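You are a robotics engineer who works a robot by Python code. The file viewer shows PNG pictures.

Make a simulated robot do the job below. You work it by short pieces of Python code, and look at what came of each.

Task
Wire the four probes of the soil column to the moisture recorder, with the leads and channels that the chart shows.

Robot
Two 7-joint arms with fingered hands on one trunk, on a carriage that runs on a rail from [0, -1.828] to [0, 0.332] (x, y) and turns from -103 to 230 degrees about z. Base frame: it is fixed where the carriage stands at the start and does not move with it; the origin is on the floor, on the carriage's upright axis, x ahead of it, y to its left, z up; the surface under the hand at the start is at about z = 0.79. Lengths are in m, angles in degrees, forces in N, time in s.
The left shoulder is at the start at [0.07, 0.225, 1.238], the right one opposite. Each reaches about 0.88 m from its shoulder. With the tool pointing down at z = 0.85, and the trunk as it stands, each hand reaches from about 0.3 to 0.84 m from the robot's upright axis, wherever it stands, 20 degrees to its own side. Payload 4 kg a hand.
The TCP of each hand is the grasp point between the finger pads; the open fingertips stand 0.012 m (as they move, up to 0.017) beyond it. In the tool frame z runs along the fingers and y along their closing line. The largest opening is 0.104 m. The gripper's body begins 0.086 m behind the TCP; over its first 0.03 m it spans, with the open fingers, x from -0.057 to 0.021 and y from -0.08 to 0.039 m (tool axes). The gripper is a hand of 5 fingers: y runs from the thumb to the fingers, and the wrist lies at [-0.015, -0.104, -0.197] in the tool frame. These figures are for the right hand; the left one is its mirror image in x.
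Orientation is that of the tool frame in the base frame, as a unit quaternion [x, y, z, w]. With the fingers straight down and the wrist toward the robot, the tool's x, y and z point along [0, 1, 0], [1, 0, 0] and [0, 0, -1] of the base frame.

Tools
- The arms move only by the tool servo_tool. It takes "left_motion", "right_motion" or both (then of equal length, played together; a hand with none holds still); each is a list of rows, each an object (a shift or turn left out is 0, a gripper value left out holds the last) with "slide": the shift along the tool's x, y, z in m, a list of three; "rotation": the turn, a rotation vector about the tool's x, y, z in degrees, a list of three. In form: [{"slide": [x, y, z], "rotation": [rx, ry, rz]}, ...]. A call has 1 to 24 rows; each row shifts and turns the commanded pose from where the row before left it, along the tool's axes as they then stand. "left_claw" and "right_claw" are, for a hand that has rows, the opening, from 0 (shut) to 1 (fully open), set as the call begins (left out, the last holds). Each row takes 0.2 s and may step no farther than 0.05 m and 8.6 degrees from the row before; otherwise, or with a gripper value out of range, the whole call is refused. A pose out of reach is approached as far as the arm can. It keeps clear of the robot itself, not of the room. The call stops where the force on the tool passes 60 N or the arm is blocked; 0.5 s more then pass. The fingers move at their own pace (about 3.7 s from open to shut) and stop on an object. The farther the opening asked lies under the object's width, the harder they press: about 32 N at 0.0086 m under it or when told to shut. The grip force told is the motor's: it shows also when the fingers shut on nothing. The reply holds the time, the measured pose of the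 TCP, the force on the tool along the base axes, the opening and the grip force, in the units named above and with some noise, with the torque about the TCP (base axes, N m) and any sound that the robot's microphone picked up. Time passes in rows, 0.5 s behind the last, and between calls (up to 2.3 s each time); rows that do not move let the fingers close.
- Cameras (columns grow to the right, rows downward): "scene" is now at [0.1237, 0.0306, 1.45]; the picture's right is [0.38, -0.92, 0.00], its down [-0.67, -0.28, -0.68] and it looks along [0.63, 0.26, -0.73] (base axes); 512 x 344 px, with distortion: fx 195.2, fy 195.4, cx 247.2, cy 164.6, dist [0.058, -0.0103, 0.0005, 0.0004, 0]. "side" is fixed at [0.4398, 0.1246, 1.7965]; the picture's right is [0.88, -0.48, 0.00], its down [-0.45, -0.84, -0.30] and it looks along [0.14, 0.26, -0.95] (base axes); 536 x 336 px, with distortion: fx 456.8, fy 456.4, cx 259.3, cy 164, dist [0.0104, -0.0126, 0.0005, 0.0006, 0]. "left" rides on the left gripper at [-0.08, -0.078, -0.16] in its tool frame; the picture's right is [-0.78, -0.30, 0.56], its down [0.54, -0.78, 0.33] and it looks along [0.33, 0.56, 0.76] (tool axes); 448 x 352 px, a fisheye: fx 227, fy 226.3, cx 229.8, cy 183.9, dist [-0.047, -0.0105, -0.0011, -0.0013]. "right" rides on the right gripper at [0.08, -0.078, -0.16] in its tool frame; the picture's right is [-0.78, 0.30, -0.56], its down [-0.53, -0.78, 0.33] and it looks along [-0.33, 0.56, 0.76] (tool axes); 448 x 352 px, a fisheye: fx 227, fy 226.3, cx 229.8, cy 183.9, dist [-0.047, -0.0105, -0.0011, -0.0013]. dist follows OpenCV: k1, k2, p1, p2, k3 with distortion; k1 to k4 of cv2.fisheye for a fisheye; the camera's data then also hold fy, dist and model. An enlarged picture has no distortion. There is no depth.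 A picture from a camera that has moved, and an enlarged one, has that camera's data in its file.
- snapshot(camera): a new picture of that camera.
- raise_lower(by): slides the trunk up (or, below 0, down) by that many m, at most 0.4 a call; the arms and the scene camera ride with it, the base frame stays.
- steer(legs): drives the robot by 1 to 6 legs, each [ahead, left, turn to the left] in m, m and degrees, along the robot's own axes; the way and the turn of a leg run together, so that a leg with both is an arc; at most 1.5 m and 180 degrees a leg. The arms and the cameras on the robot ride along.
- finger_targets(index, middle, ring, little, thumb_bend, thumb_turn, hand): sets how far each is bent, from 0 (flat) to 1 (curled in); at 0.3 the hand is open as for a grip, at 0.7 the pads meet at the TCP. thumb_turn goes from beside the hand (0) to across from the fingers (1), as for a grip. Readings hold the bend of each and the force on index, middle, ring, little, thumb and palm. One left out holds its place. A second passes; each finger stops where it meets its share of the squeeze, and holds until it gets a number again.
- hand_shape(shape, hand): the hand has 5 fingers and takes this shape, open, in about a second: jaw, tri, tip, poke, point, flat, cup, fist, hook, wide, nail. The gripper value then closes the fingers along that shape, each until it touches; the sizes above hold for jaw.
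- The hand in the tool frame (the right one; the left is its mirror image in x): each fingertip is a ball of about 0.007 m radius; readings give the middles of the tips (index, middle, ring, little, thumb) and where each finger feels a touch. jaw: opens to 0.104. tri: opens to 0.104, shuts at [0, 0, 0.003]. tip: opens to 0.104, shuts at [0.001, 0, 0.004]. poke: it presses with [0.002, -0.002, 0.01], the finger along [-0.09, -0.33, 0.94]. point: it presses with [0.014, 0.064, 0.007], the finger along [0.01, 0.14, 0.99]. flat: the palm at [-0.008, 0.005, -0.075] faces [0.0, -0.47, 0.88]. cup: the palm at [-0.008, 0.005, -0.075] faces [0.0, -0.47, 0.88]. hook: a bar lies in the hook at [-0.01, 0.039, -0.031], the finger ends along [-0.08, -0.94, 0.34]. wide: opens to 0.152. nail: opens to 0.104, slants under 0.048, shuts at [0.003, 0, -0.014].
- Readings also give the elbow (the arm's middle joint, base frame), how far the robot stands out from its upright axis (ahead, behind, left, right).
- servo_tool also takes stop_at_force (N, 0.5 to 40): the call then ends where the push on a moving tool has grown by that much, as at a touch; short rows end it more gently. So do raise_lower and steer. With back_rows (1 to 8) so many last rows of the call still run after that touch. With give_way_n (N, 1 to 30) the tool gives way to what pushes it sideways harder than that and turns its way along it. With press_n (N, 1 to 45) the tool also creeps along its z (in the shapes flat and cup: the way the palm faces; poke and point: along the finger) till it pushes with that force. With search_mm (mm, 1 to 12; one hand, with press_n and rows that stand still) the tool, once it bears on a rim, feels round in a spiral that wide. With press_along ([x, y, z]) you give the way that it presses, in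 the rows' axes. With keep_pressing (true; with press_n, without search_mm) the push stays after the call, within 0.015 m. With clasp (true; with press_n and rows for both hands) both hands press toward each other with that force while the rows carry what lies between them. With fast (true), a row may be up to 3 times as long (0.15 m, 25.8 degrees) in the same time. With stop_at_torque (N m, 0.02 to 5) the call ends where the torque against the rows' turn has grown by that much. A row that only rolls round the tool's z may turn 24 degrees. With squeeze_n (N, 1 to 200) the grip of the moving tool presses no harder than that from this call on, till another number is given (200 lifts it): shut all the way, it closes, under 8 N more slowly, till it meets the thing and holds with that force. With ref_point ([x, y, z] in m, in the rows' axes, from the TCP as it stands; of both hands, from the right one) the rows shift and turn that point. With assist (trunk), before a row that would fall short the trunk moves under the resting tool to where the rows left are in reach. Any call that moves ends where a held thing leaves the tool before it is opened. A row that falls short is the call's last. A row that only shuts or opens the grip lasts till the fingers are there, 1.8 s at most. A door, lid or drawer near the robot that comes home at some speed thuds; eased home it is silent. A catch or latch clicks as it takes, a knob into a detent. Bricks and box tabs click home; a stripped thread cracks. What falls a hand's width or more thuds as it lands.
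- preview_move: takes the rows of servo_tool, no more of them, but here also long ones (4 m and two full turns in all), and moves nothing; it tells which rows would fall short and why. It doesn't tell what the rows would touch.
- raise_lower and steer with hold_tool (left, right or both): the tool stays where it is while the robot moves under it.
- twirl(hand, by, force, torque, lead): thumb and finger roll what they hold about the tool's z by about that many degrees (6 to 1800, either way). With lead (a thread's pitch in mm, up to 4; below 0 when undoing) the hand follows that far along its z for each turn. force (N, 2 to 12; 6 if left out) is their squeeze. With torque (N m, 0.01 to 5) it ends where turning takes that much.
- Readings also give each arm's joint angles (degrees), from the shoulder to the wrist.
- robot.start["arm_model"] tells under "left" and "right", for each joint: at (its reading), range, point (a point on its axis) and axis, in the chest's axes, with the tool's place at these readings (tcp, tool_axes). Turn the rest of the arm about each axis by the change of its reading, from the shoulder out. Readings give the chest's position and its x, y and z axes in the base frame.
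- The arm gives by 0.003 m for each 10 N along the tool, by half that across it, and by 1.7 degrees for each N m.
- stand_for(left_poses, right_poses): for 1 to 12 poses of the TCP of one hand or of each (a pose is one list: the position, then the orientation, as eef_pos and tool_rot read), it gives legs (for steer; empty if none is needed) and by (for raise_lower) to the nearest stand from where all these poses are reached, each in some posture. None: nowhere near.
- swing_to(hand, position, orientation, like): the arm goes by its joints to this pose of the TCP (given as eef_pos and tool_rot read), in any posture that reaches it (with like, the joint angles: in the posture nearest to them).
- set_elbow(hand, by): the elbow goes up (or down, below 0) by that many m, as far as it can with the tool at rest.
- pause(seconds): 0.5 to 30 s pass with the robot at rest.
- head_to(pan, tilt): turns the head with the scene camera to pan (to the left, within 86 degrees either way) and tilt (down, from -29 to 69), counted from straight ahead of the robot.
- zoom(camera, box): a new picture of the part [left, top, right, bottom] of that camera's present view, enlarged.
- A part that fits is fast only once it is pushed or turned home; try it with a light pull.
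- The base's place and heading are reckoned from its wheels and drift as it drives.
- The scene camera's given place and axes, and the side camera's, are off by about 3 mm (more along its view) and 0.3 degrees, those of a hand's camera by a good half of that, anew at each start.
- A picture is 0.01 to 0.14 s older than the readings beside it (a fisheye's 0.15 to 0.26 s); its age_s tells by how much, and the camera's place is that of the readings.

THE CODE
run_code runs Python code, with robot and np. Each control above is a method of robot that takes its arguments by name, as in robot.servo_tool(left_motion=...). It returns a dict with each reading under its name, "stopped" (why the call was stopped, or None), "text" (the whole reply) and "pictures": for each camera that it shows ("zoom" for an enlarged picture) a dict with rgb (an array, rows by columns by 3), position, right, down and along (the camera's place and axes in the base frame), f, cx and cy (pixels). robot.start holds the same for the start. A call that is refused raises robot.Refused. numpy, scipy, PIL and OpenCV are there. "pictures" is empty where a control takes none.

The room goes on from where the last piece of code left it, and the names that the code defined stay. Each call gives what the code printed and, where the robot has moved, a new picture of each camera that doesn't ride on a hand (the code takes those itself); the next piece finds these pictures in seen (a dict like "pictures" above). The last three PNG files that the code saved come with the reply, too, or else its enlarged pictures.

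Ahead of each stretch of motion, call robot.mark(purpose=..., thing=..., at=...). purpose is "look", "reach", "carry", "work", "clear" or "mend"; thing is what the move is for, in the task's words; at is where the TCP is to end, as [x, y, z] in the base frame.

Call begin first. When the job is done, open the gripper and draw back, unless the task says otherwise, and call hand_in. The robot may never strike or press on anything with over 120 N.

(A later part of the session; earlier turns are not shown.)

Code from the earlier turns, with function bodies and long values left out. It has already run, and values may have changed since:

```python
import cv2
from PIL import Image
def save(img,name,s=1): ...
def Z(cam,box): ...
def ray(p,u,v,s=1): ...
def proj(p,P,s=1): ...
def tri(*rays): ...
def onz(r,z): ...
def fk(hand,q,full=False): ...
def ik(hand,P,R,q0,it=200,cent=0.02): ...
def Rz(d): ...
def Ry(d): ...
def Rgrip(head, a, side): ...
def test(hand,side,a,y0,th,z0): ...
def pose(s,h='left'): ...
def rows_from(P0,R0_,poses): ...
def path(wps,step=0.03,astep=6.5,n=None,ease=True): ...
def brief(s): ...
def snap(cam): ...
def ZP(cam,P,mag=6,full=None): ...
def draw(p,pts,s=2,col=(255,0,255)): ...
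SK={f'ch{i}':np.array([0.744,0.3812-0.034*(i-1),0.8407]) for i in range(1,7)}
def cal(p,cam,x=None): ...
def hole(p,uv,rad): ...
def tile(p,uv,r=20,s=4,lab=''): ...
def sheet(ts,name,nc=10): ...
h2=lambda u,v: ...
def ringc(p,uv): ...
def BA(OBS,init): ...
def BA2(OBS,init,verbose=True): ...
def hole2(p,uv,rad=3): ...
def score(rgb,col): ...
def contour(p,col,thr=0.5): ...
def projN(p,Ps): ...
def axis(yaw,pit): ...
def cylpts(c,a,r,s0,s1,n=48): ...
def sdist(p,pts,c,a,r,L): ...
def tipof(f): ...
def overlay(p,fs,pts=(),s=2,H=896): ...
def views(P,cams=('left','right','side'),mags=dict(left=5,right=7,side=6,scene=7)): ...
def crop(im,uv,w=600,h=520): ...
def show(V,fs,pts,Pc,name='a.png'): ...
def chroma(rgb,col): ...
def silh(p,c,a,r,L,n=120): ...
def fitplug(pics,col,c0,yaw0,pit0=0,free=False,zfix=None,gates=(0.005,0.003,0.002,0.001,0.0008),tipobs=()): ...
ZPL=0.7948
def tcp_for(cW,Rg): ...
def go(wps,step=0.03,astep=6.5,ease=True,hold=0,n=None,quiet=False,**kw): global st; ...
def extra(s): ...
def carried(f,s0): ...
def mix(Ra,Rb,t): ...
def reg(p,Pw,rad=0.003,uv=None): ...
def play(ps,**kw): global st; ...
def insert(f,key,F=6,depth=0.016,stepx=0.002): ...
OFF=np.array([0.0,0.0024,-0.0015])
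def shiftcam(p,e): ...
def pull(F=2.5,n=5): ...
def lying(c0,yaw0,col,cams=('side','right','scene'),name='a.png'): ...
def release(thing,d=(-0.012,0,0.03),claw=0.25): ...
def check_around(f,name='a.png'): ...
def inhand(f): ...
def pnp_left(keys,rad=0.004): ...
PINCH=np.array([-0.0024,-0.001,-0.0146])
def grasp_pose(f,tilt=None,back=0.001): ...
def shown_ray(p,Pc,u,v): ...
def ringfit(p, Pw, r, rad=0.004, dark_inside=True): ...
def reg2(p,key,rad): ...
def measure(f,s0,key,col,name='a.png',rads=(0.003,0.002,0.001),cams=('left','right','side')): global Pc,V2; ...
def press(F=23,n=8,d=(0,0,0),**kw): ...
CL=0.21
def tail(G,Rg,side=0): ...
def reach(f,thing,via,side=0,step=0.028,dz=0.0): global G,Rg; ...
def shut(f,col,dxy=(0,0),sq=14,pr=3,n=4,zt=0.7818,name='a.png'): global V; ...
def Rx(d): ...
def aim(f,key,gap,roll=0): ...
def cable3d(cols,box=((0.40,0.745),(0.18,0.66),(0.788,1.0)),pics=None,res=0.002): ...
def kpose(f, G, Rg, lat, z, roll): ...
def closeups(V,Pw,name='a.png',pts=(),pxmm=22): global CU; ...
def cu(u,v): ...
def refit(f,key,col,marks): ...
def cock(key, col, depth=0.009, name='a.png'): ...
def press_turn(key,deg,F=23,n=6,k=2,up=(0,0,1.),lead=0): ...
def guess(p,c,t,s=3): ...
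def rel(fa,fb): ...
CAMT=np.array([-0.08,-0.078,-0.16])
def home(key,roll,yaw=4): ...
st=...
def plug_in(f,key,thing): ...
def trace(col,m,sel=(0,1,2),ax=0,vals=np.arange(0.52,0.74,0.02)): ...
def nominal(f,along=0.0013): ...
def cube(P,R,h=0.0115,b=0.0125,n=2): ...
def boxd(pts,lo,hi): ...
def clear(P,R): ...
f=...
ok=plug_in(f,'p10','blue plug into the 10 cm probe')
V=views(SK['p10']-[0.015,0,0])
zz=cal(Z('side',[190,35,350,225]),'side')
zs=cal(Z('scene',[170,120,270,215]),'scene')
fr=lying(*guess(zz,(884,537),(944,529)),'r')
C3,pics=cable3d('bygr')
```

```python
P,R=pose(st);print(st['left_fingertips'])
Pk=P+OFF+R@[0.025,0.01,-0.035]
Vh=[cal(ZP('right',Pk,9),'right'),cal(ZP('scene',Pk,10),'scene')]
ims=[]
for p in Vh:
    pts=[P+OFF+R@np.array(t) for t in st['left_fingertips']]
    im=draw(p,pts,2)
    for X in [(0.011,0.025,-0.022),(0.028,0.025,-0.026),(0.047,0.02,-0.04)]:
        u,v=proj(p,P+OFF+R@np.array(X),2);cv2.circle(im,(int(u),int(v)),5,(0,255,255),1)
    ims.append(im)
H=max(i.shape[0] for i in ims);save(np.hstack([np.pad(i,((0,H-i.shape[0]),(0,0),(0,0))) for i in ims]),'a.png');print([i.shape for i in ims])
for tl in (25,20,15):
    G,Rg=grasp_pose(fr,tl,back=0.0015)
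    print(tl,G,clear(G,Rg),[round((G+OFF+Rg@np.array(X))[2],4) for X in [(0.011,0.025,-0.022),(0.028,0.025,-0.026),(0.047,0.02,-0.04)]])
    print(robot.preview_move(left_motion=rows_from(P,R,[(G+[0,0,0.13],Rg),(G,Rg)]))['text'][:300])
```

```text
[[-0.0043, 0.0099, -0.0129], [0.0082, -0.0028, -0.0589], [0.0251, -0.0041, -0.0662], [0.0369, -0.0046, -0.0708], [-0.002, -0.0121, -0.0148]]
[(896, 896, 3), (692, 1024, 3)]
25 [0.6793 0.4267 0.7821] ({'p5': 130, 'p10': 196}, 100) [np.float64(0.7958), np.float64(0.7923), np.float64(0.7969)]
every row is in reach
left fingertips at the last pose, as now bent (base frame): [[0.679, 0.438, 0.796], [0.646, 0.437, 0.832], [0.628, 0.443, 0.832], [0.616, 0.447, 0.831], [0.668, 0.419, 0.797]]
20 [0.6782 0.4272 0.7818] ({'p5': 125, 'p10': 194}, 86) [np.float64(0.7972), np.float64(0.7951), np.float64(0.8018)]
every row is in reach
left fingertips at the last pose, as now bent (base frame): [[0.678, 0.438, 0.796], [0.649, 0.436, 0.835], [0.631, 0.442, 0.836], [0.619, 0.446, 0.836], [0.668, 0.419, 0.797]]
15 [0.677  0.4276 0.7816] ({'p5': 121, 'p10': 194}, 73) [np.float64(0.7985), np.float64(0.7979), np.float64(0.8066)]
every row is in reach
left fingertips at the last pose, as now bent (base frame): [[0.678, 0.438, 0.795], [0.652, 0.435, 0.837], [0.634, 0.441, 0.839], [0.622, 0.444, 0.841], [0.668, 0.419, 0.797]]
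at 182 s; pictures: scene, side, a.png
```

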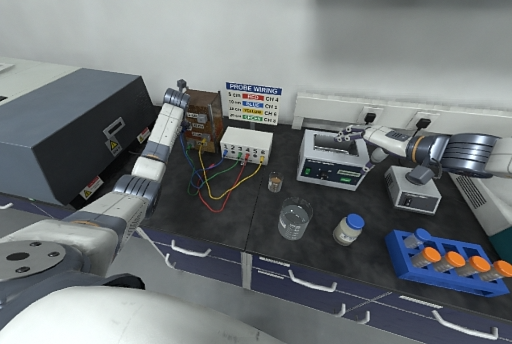

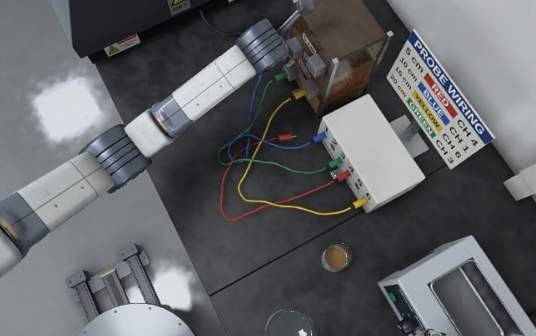

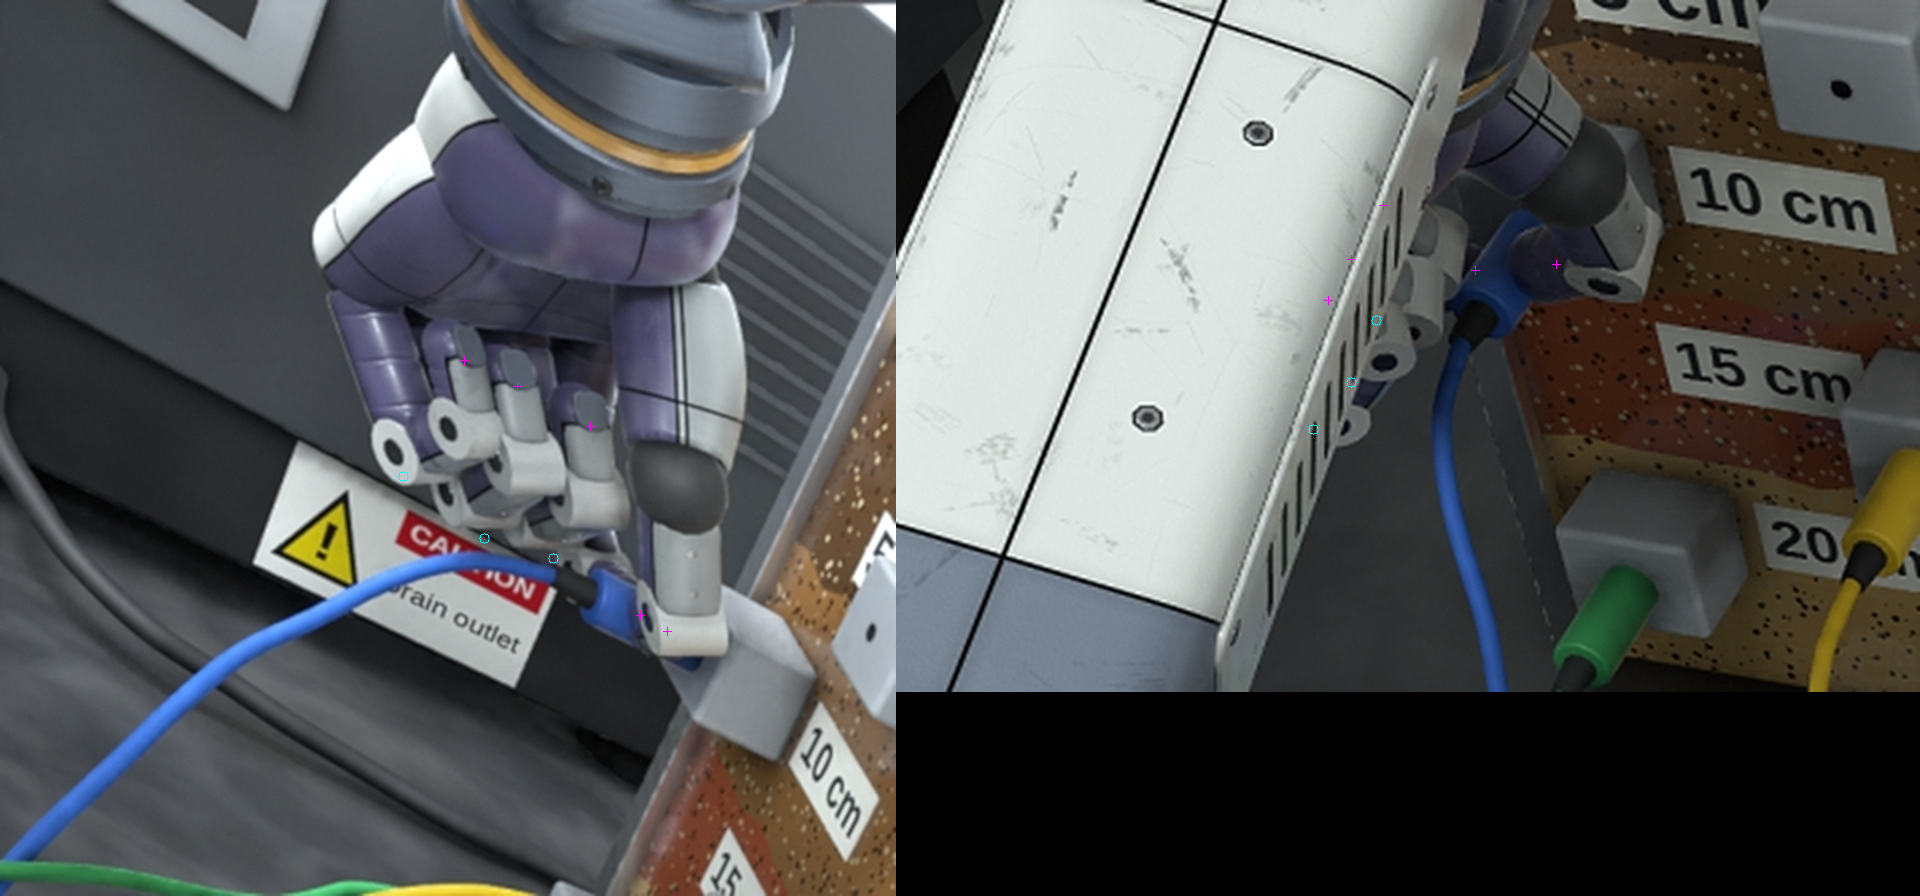

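```python
print([j['range'] for j in robot.start['arm_model']['left']['joints']] if 'joints' in robot.start['arm_model']['left'] else robot.start['arm_model']['left'])
for tl in (22,18,15):
  for roll in (0,10):
    G,Rg=grasp_pose(fr,tl,back=0.0015)
    R5=Rx(-roll)@Rgrip(0,tl,-1);P5=SK['p5']-[0.015,0,0]-OFF-R5@PINCH
    r=robot.preview_move(left_motion=rows_from(P,R,[(G+[0,0,0.13],Rg),(G,Rg),(G+[0,0,0.1],Rg),(P5-[0.03,0,0],R5),(P5+[0.008,0,0],Rz(6)@R5)]))
    print(tl,roll,P5,clear(P5,R5),(P5+R5@CAMT).round(3),r['text'][:200].split('\n')[0])
```

```text
{'at': [-32.09, 53.0, 59.12, 141.57, 71.48, -91.27, 17.69], 'range': [[-66.0, 170.0], [-23.0, 147.0], [-147.0, 147.0], [2.0, 144.0], [-164.0, 164.0], [-115.0, 115.0], [-172.0, 172.0]], 'point': [[0.07, 0.155, 0.0], [0.07, 0.225, 0.0], [0.0374, 0.3065, -0.052], [-0.0228, 0.5069, -0.1672], [0.0623, 0.4937, -0.1082], [0.2248, 0.4274, 0.0204], [0.258, 0.4274, -0.0235]], 'axis': [[0.0, -1.0, 0.0], [0.8472, 0.0, -0.5313], [0.3197, -0.7986, 0.5098], [0.5093, -0.3089, -0.8032], [-0.7471, 0.3046, -0.5908], [-0.2433, -0.9524, -0.1834], [-0.6019, 0.0, 0.7985]], 'slides': [False, False, False, False, False, False, False], 'tcp': [0.3293, 0.4124, -0.1769], 'tool_axes': [[0.0007, 1.0, 0.0006], [1.0, -0.0007, 0.0001], [0.0001, 0.0006, -1.0]]}
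22 0 [0.7347 0.4735 0.9759] ({'p5': 161, 'p10': 247}, 6) [0.749 0.395 1.154] every row is in reach
22 10 [0.7347 0.471  0.976 ] ({'p5': 163, 'p10': 240}, 6) [0.749 0.425 1.165] every row is in reach
18 0 [0.7336 0.4735 0.9758] ({'p5': 159, 'p10': 244}, -8) [0.76  0.395 1.153] every row is in reach
18 10 [0.7336 0.4709 0.9758] ({'p5': 161, 'p10': 238}, -8) [0.76  0.425 1.164] every row is in reach
15 0 [0.7329 0.4735 0.9757] ({'p5': 157, 'p10': 242}, -17) [0.769 0.395 1.151] every row is in reach
15 10 [0.7329 0.4709 0.9757] ({'p5': 159, 'p10': 236}, -17) [0.769 0.425 1.162] every row is in reach
at 182 s; pictures: scene, side
```

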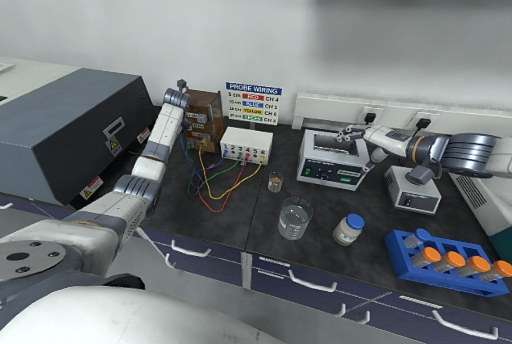

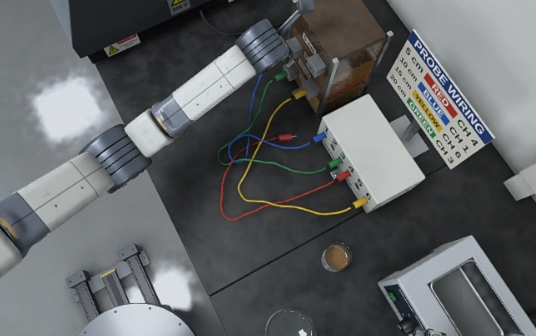

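```python
release('blue plug in the 10 cm probe',d=(-0.018,0.004,0.028),claw=CL)
G,Rg=grasp_pose(fr,18,back=0.0015);y=Rg[:,1];P,R=pose(st)
robot.mark(purpose='reach',thing='free plug of the red lead',at=G.tolist())
wps=[(P,R),(np.array([0.693,0.485,0.945]),mix(R,Rg,0.5))]+[(G+y*u+[0,0,z],Rg) for u,z in ((-0.010,0.112),(-0.006,0.075),(0.008,0.052),(0.008,0.032),(0.003,0.02))]
ps=path(wps,step=0.02);print(len(ps),[clear(*p) for p in ps[::3]])
play(ps+[ps[-1]]*2)
f=lying(fr['c'],fr['yaw'],'r',cams=('left','right','side'))
V=check_around(f)
pl=snap('left');pr=cal(ZP('right',f['c']+[0,0,0.03],5),'right')
a=np.array(Image.fromarray(pl['rgb']).resize((1120,880)));b=np.array(Image.fromarray(pr['rgb']).resize((880,880)));save(np.hstack([a,b]),'b.png')
```

```text
t 185.4 stopped None pos [0.7159, 0.5529, 0.9564] F [-0.8, 0.7, -0.6] T [-0.02, -0.02, 0.0] w 0.0222 grip 0.0 ff [0.0, 0.0, 0.0, 0.0, 0.1, 0.0]
   tips [-0.0022, 0.0186, -0.0136] [-0.0023, -0.019, -0.0149] q [39.6, 30.7, 1.6, 73.6, 0.6, -95.2, 96.4] elbow [0.3312, 0.4718, 1.0297] chest [-0.0001, 0.1202, 1.2403]
    ["left joints allow a turn about the tool's z of: [100.0, -70.0]"]
17 [({'p5': 142, 'p10': 197}, 34), ({'p5': 136, 'p10': 205}, 47), ({'p5': 139, 'p10': 223}, 65), ({'p5': 153, 'p10': 240}, 84), ({'p5': 124, 'p10': 207}, 80), ({'p5': 116, 'p10': 191}, 78)]
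t 189.8 stopped None pos [0.6779, 0.4314, 0.8031] F [1.0, 0.5, 1.0] T [0.06, 0.01, 0.04] w 0.0221 grip 0.1 ff [0.1, 0.0, 0.1, 0.0, 0.0, 0.1]
   tips [-0.003, 0.0176, -0.0139] [-0.0017, -0.0189, -0.0136] q [22.9, 25.5, -15.0, 79.9, -7.3, -78.9, 93.6] elbow [0.2611, 0.4515, 0.964] chest [-0.0003, 0.1201, 1.2401]
    ["left joints allow a turn about the tool's z of: [80.0, -100.0]"]
{'c': array([0.6807, 0.4329, 0.7948]), 'yaw': -23.85, 'pit': -0.0, 'r': 6.87, 'L': 27.6, 'n': [91, 35, 20], 'rms': 0.167}
at 190 s; pictures: scene, side, a.png, b.png
```

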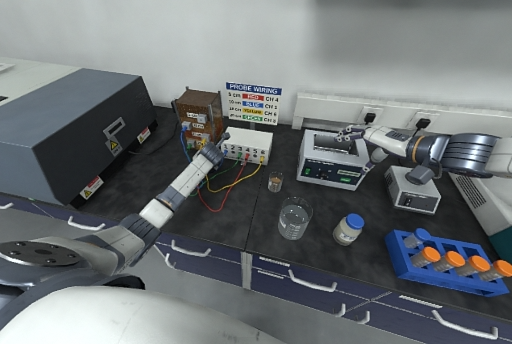

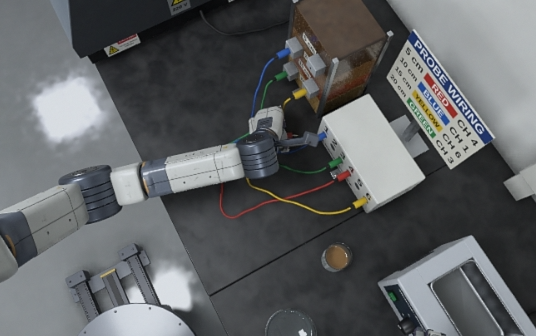

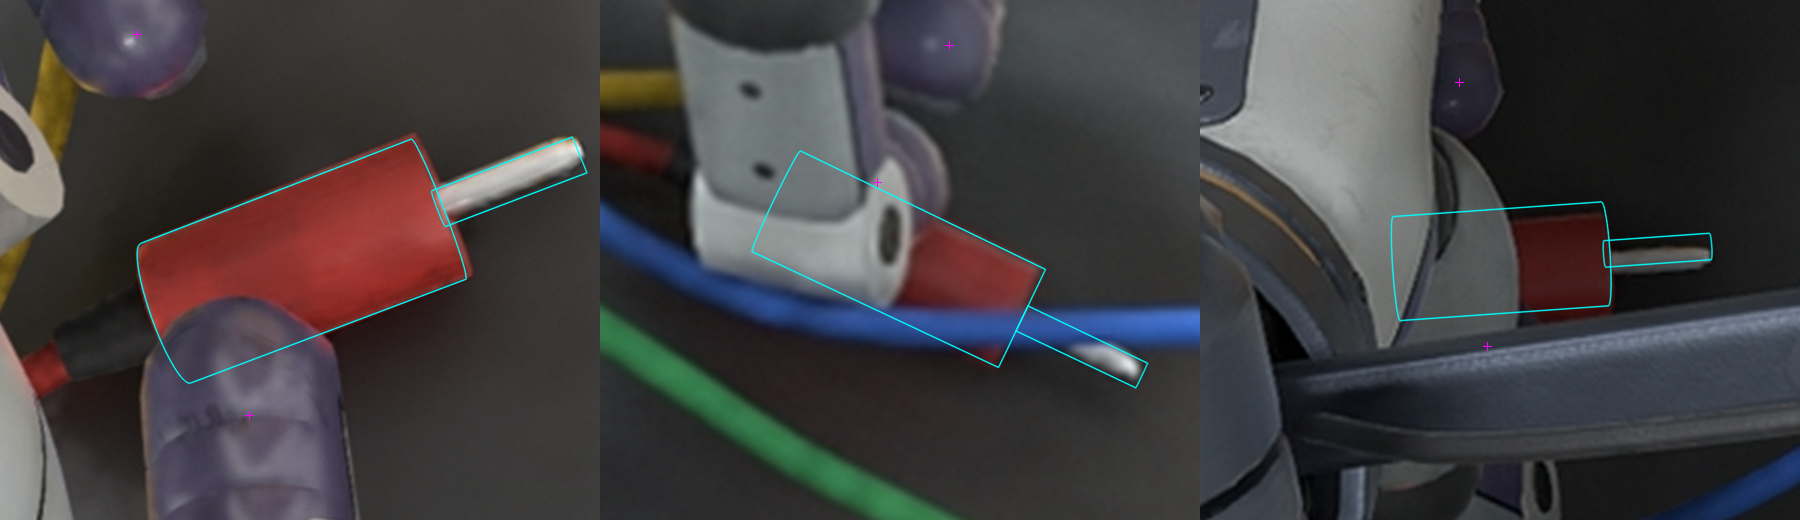

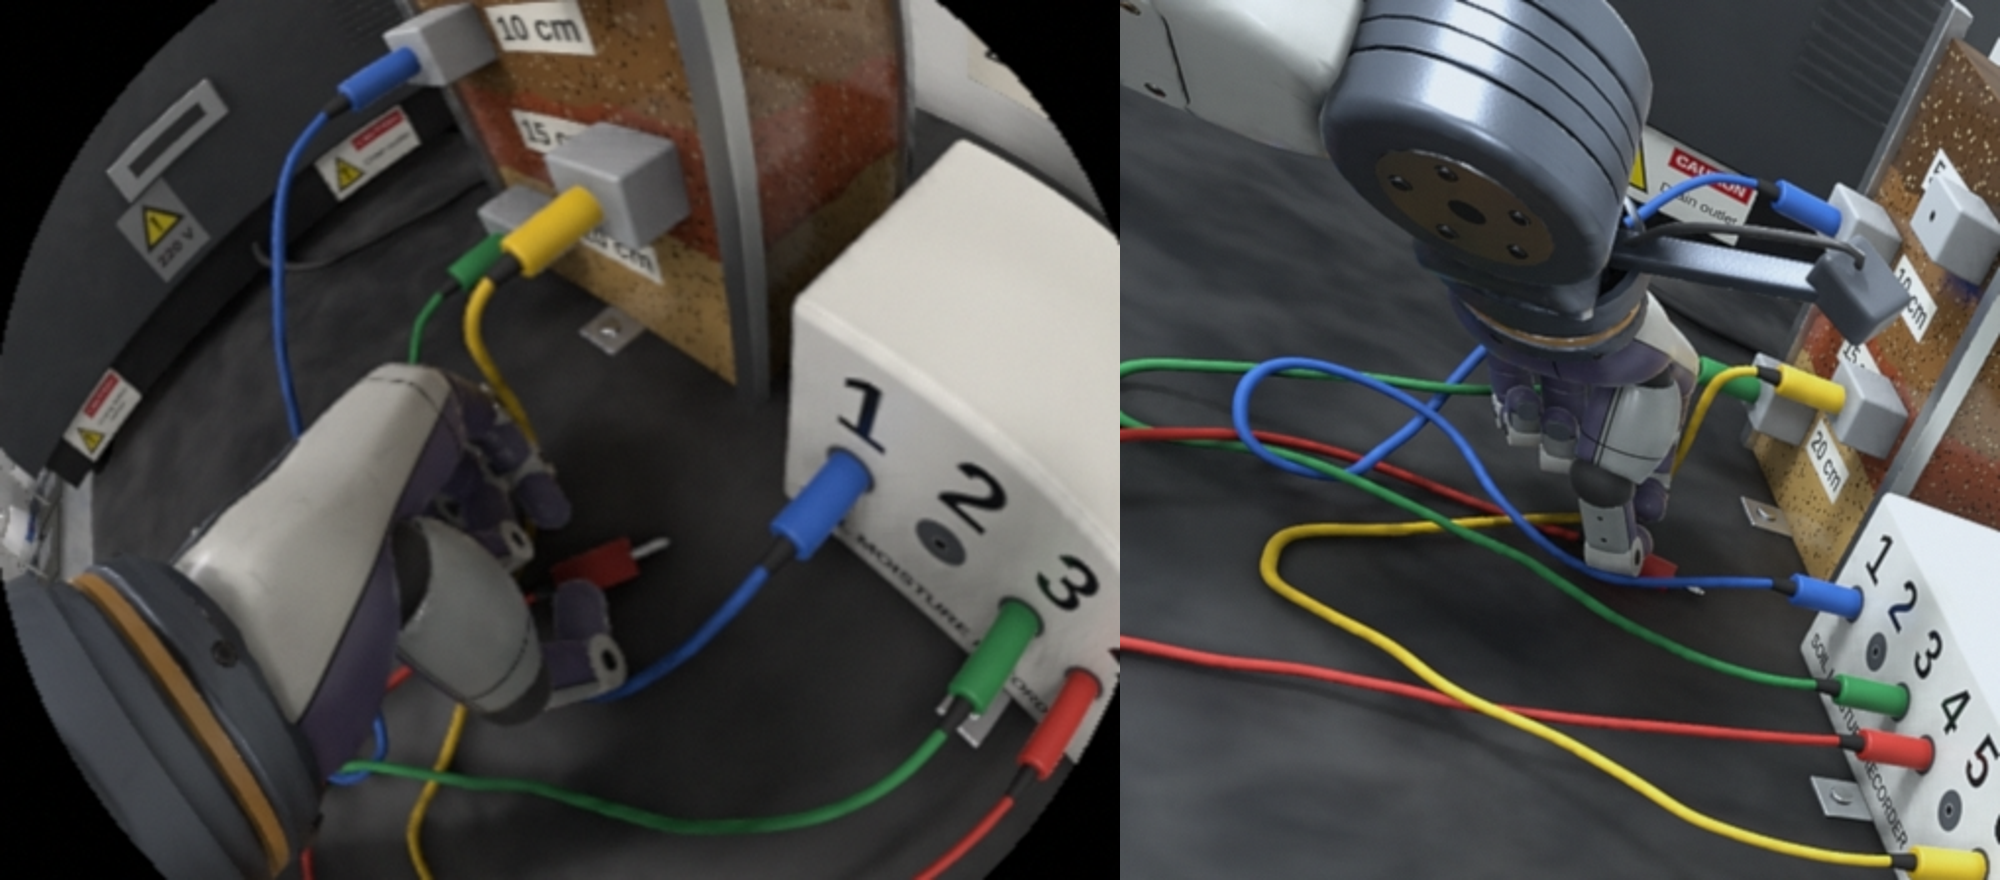

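```python
P,R=pose(st);Pk=P+OFF+R@PINCH
pics=[cal(ZP('left',Pk,3),'left'),cal(ZP('right',Pk,9),'right')]
C3,_=cable3d('by',box=((0.61,0.72),(0.36,0.50),(0.788,0.90)),pics=pics,res=0.001)
H=Rz(fr['yaw'])
for col in 'by':
    g,v=C3[col];Y=g[v.all(0)];L=(Y-Pk)@H
    for a in np.arange(-0.05,0.05,0.005):
        k=np.abs(L[:,0]-a)<0.001
        if k.any():print(col,(np.median(L[k],0)*1e3).round(0),(L[k].std(0)*1e3).round(0),k.sum())
a=np.array(Image.fromarray(pics[0]['rgb']).resize((1120,880),Image.LANCZOS));a=np.clip(a*1.5,0,255).astype(np.uint8);b=np.array(Image.fromarray(pics[1]['rgb']).resize((880,880),Image.LANCZOS));save(np.hstack([a,b]),'b.png');print([p['rgb'].shape for p in pics],Pk,(f['c']-Pk)@H);print(st['text'])
```

```text
b [-10. -45.  -6.] [1. 1. 2.] 14
b [ -5. -47.  -5.] [1. 1. 2.] 31
b [  0. -47.  -3.] [1. 1. 2.] 36
b [  5. -47.  -1.] [1. 1. 2.] 46
b [ 10. -47.   2.] [1. 1. 2.] 53
b [ 15. -47.   5.] [1. 1. 2.] 51
b [ 20. -47.   8.] [1. 1. 2.] 51
b [ 25. -46.  11.] [1. 2. 2.] 59
b [ 30. -44.  13.] [1. 2. 2.] 68
b [ 35. -43.  16.] [1. 2. 3.] 72
b [ 40. -41.  18.] [1. 2. 2.] 70
b [ 45. -39.  20.] [1. 2. 2.] 73
y [-25.  12. -22.] [1. 2. 2.] 32
y [ 1. 57. 32.] [ 0. 27. 12.] 271
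y [ 4. 47. 33.] [ 0.  7. 14.] 539
y [10. 15. 81.] [1. 2. 2.] 22
[(448, 448, 3), (448, 448, 3)] [0.6755 0.4337 0.8162] [ 0.0052  0.0011 -0.0214]
clock: 189.8
left_eef_pos: [0.6779, 0.4314, 0.8031]
left_tool_rot: [0.185, 0.97, -0.03, 0.154]
left_ft_force: [1.0, 0.5, 1.0]
left_mean force: [-0.18, 0.0, 1.55]
left_wrist_torque: [0.06, 0.01, 0.04]
left_gripper_width: 0.0221
left_finger_force: 0.1
left_shape: nail
left_bend: [0.72, 0.93, 0.95, 0.96, 0.5, 1.0]
left_finger forces: [0.1, 0.0, 0.1, 0.0, 0.0, 0.1]
left_fingertips: [[-0.003, 0.0176, -0.0139], [0.0077, -0.0037, -0.0469], [0.0251, -0.0065, -0.054], [0.0363, -0.0081, -0.0617], [-0.0017, -0.0189, -0.0136]]
left_joint angles: [22.9, 25.5, -15.0, 79.9, -7.3, -78.9, 93.6]
left_elbow: [0.2611, 0.4515, 0.964]
right_eef_pos: [0.6033, -0.0662, 1.0526]
right_tool_rot: [0.339, 0.912, 0.216, 0.082]
right_ft_force: [-0.2, -0.7, 0.2]
right_mean force: [-0.06, -0.07, 0.36]
right_wrist_torque: [0.02, 0.01, 0.03]
right_gripper_width: 0.1037
right_finger_force: 0.1
right_shape: jaw
right_bend: [0.3, 0.3, 0.3, 0.3, 0.3, 0.97]
right_finger forces: [0.0, 0.0, 0.1, 0.1, 0.0, 0.0]
right_fingertips: [[0.0061, 0.0577, 0.003], [-0.011, 0.0587, 0.004], [-0.0287, 0.059, 0.0], [-0.0434, 0.0577, -0.0191], [-0.0006, -0.0586, 0.0021]]
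right_joint angles: [119.5, 34.4, -145.9, 95.3, -124.3, -18.6, -129.3]
right_elbow: [0.2623, -0.332, 1.3657]
left joints allow a turn about the tool's z of: [80.0, -100.0]
trunk travel left (down, up): [-0.735, 0.205]
robot x, y, heading: [0.0015, 0.1203, -8.9]
stands out: [0.693, 0.228, 0.473, 2.162]
chest position: [-0.0003, 0.1201, 1.2401]
chest axes: [[0.9882, -0.153, 0.0001], [0.153, 0.9882, 0.0001], [-0.0002, -0.0001, 1.0]]
head pan, tilt: [22.6, 46.8]
at 190 s; pictures: b.png
```

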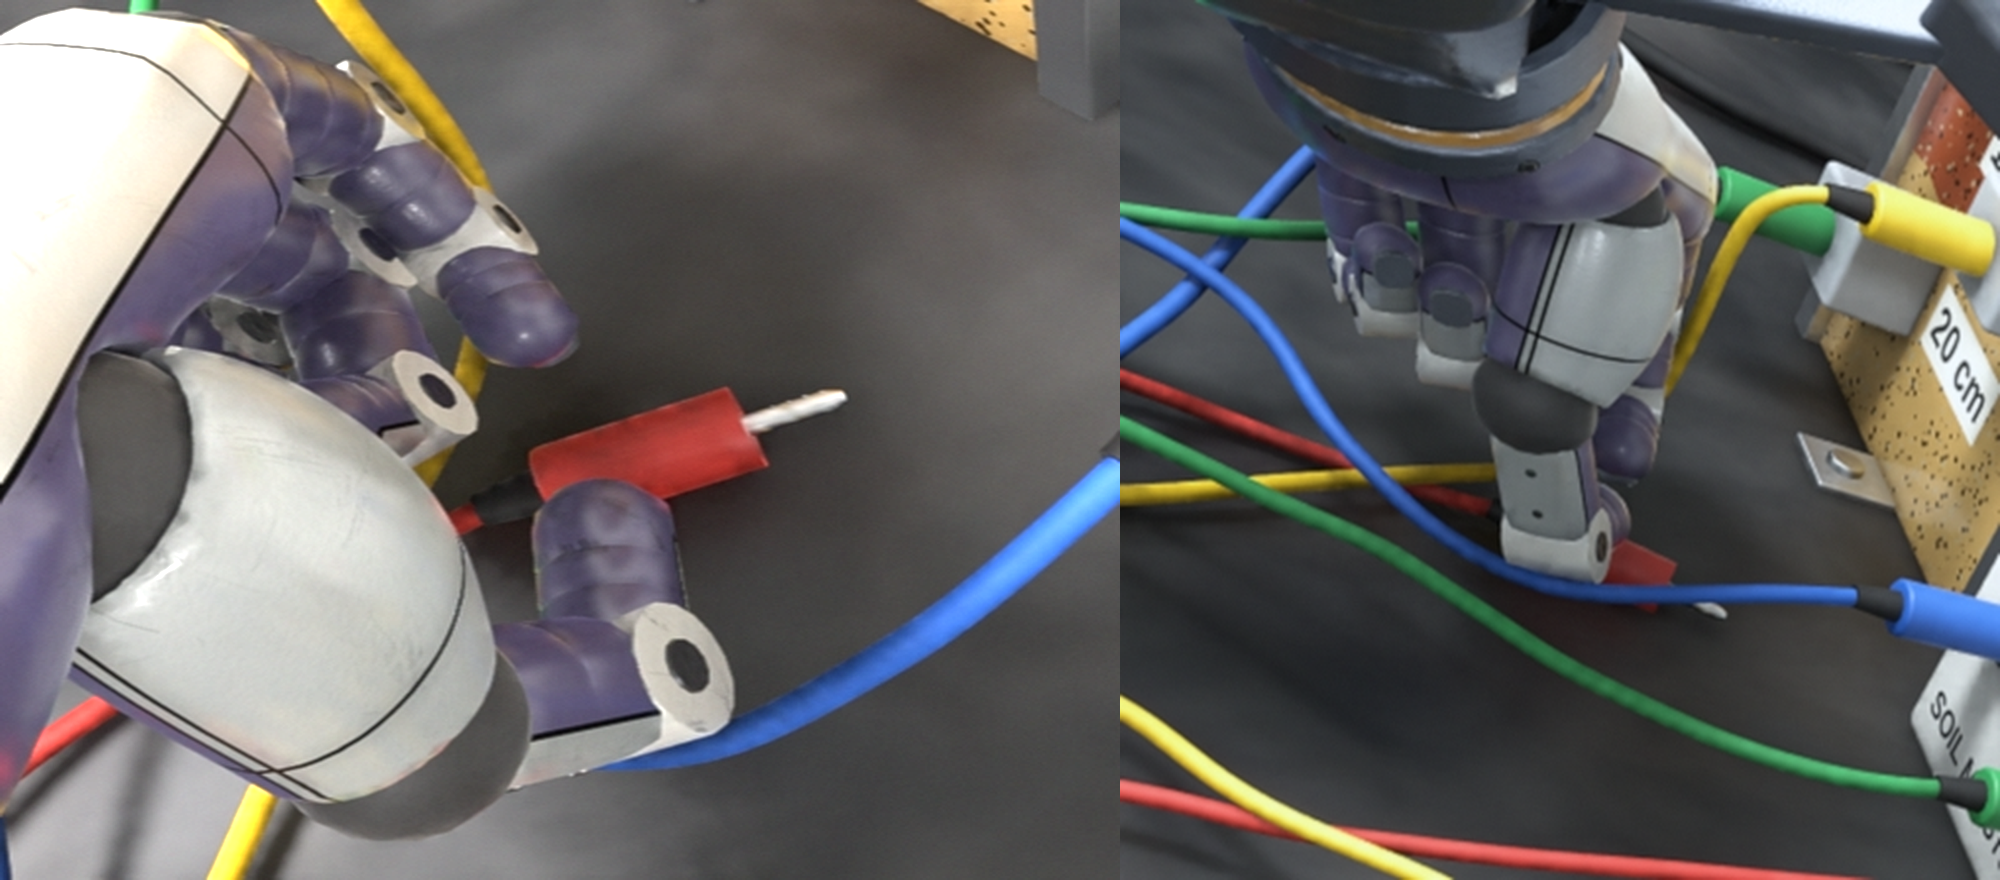

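```python
G,Rg=grasp_pose(f,18,back=0.0012);print(G)
robot.mark(purpose='reach',thing='free plug of the red lead',at=G.tolist())
play([(G+[0,0,z],Rg) for z in (0.017,0.012,0.007,0.004,0.0025,0.0025)],stop_at_force=8)
f=lying(f['c'],f['yaw'],'r',cams=('left','right','side'))
V=check_around(f)
P,R=pose(st);Pk=P+OFF+R@PINCH;print((f['c']-Pk)@Rz(f['yaw']))
pics=[cal(ZP('left',Pk,3),'left'),cal(ZP('right',Pk,9),'right')]
a=np.array(Image.fromarray(pics[0]['rgb']).resize((1120,880),Image.LANCZOS));a=np.clip(a*1.5,0,255).astype(np.uint8);b=np.array(Image.fromarray(pics[1]['rgb']).resize((880,880),Image.LANCZOS));save(np.hstack([a,b]),'b.png')
```

```text
[0.682  0.431  0.7817]
t 191.4 stopped None pos [0.6837, 0.4304, 0.7836] F [0.3, 0.2, 4.0] T [0.15, -0.06, 0.0] w 0.0226 grip 0.1 ff [0.0, 0.1, 0.0, 0.0, 0.0, 0.0]
   tips [-0.0018, 0.0183, -0.0121] [-0.0018, -0.0188, -0.0148] q [22.9, 25.3, -15.7, 76.6, -7.3, -74.2, 92.7] elbow [0.2605, 0.4503, 0.9617] chest [0.0001, 0.1195, 1.2401]
    ["left joints allow a turn about the tool's z of: [80.0, -90.0]"]
{'c': array([0.6835, 0.4345, 0.7948]), 'yaw': -20.77, 'pit': 0.0, 'r': 6.87, 'L': 27.6, 'n': [52, 68, 17], 'rms': 0.133}
[ 0.0016  0.0024 -0.0019]
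at 191 s; pictures: scene, side, a.png, b.png
```

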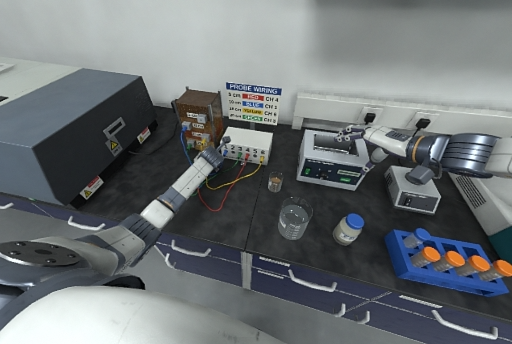

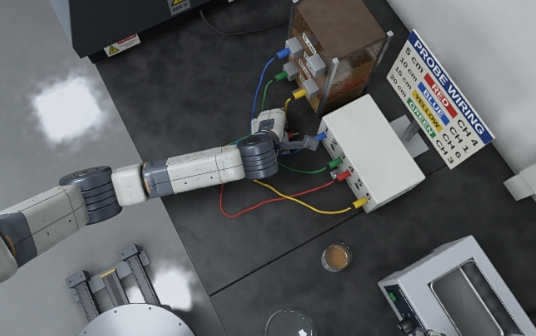

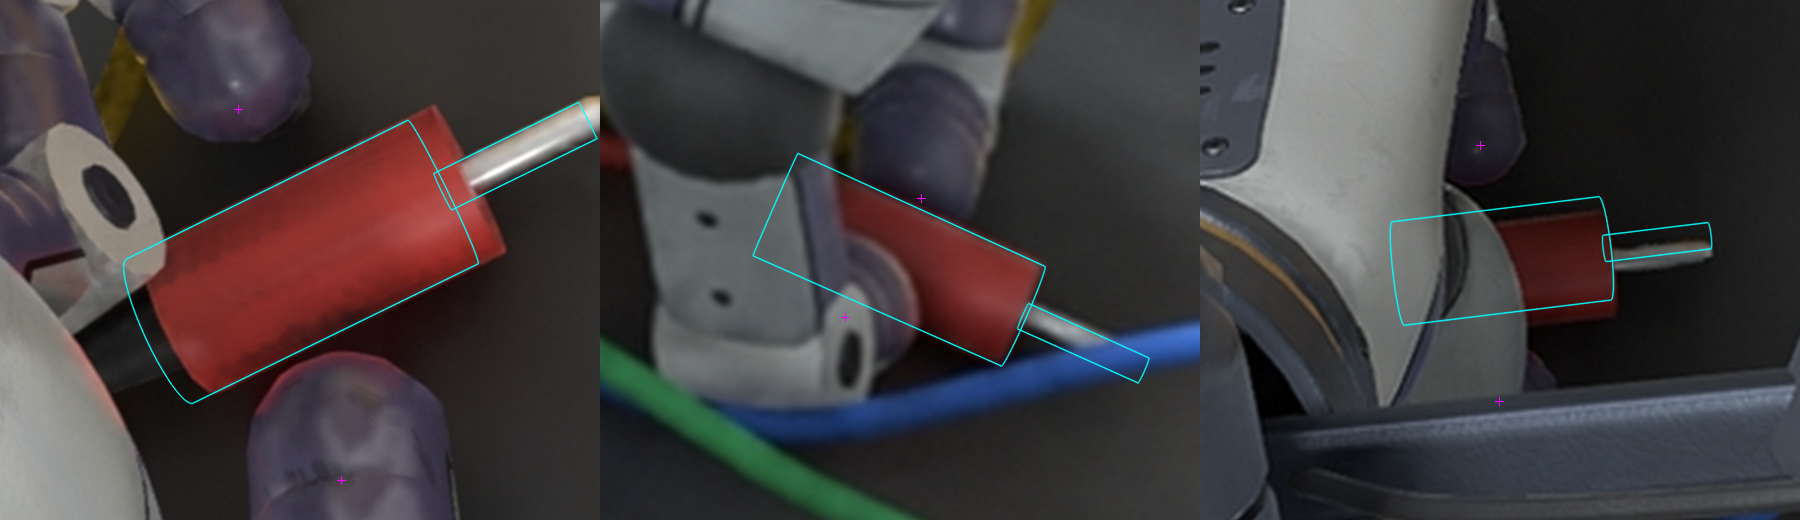

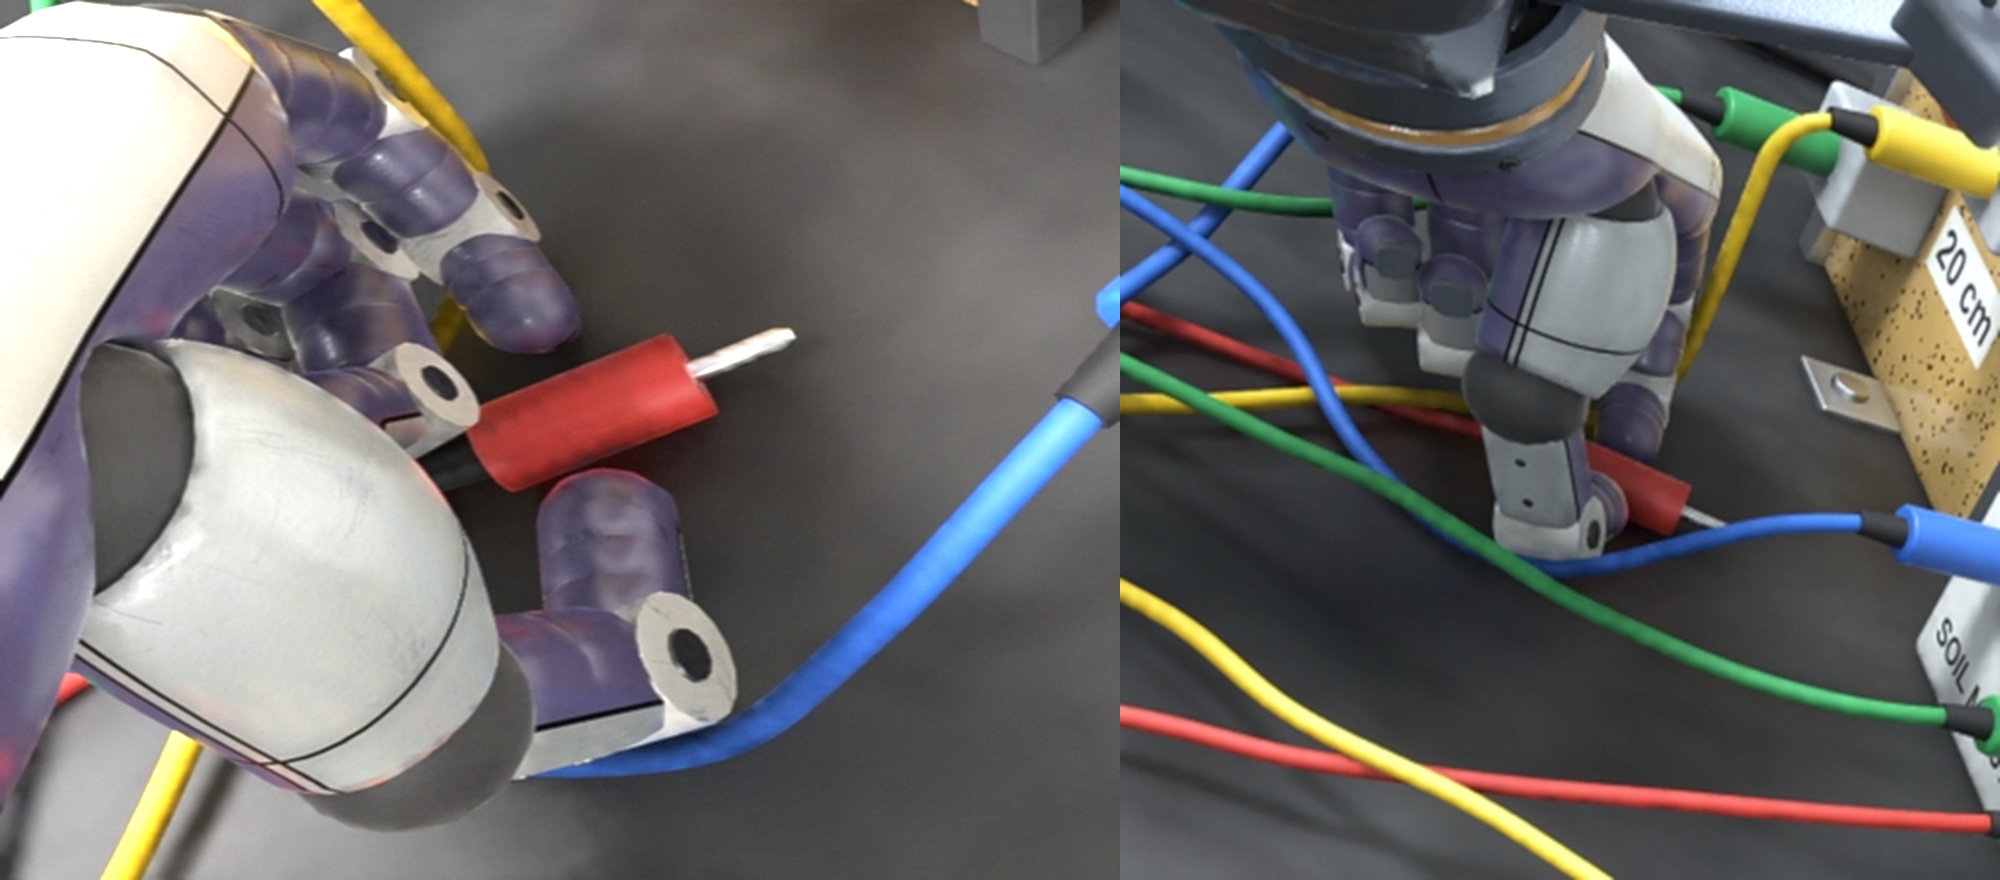

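```python
f=shut(f,'r',(0.0003,0.0006),pr=6,n=5,zt=0.7825)
P,R=pose(st);Pk=P+OFF+R@PINCH;print((f['c']-Pk)@Rz(f['yaw']))
pics=[cal(ZP('left',Pk,3),'left'),cal(ZP('right',Pk,9),'right')]
a=np.array(Image.fromarray(pics[0]['rgb']).resize((1120,880),Image.LANCZOS));a=np.clip(a*1.5,0,255).astype(np.uint8);b=np.array(Image.fromarray(pics[1]['rgb']).resize((880,880),Image.LANCZOS));save(np.hstack([a,b]),'b.png')
```

```text
t 193.5 stopped None pos [0.6835, 0.4314, 0.7834] F [0.3, -0.5, 5.5] T [0.15, -0.05, 0.02] w 0.0081 grip 13.7 ff [12.3, 0.0, 0.1, 0.0, 12.8, 0.0]
   tips [-0.0029, 0.0099, -0.015] [-0.0031, -0.0131, -0.0161] q [22.9, 25.3, -15.7, 76.3, -7.4, -73.8, 92.8] elbow [0.2605, 0.4503, 0.9617] chest [-0.0002, 0.1193, 1.2401]
    ['left_touch: [[-0.0039, 0.0053, -0.0144], -, -, -, [-0.0019, -0.0082, -0.0152]]', "left joints allow a turn about the tool's z of: [80.0, -90.0]"]
{'c': array([0.685 , 0.4346, 0.7948]), 'yaw': -20.71, 'pit': 0.0, 'r': 6.87, 'L': 27.6, 'n': [83, 38, 2], 'rms': 0.137}
plug - pinch mm [ 4.   1.5 -2.8]
[ 0.0035  0.0022 -0.0017]
at 194 s; pictures: scene, side, a.png, b.png
```

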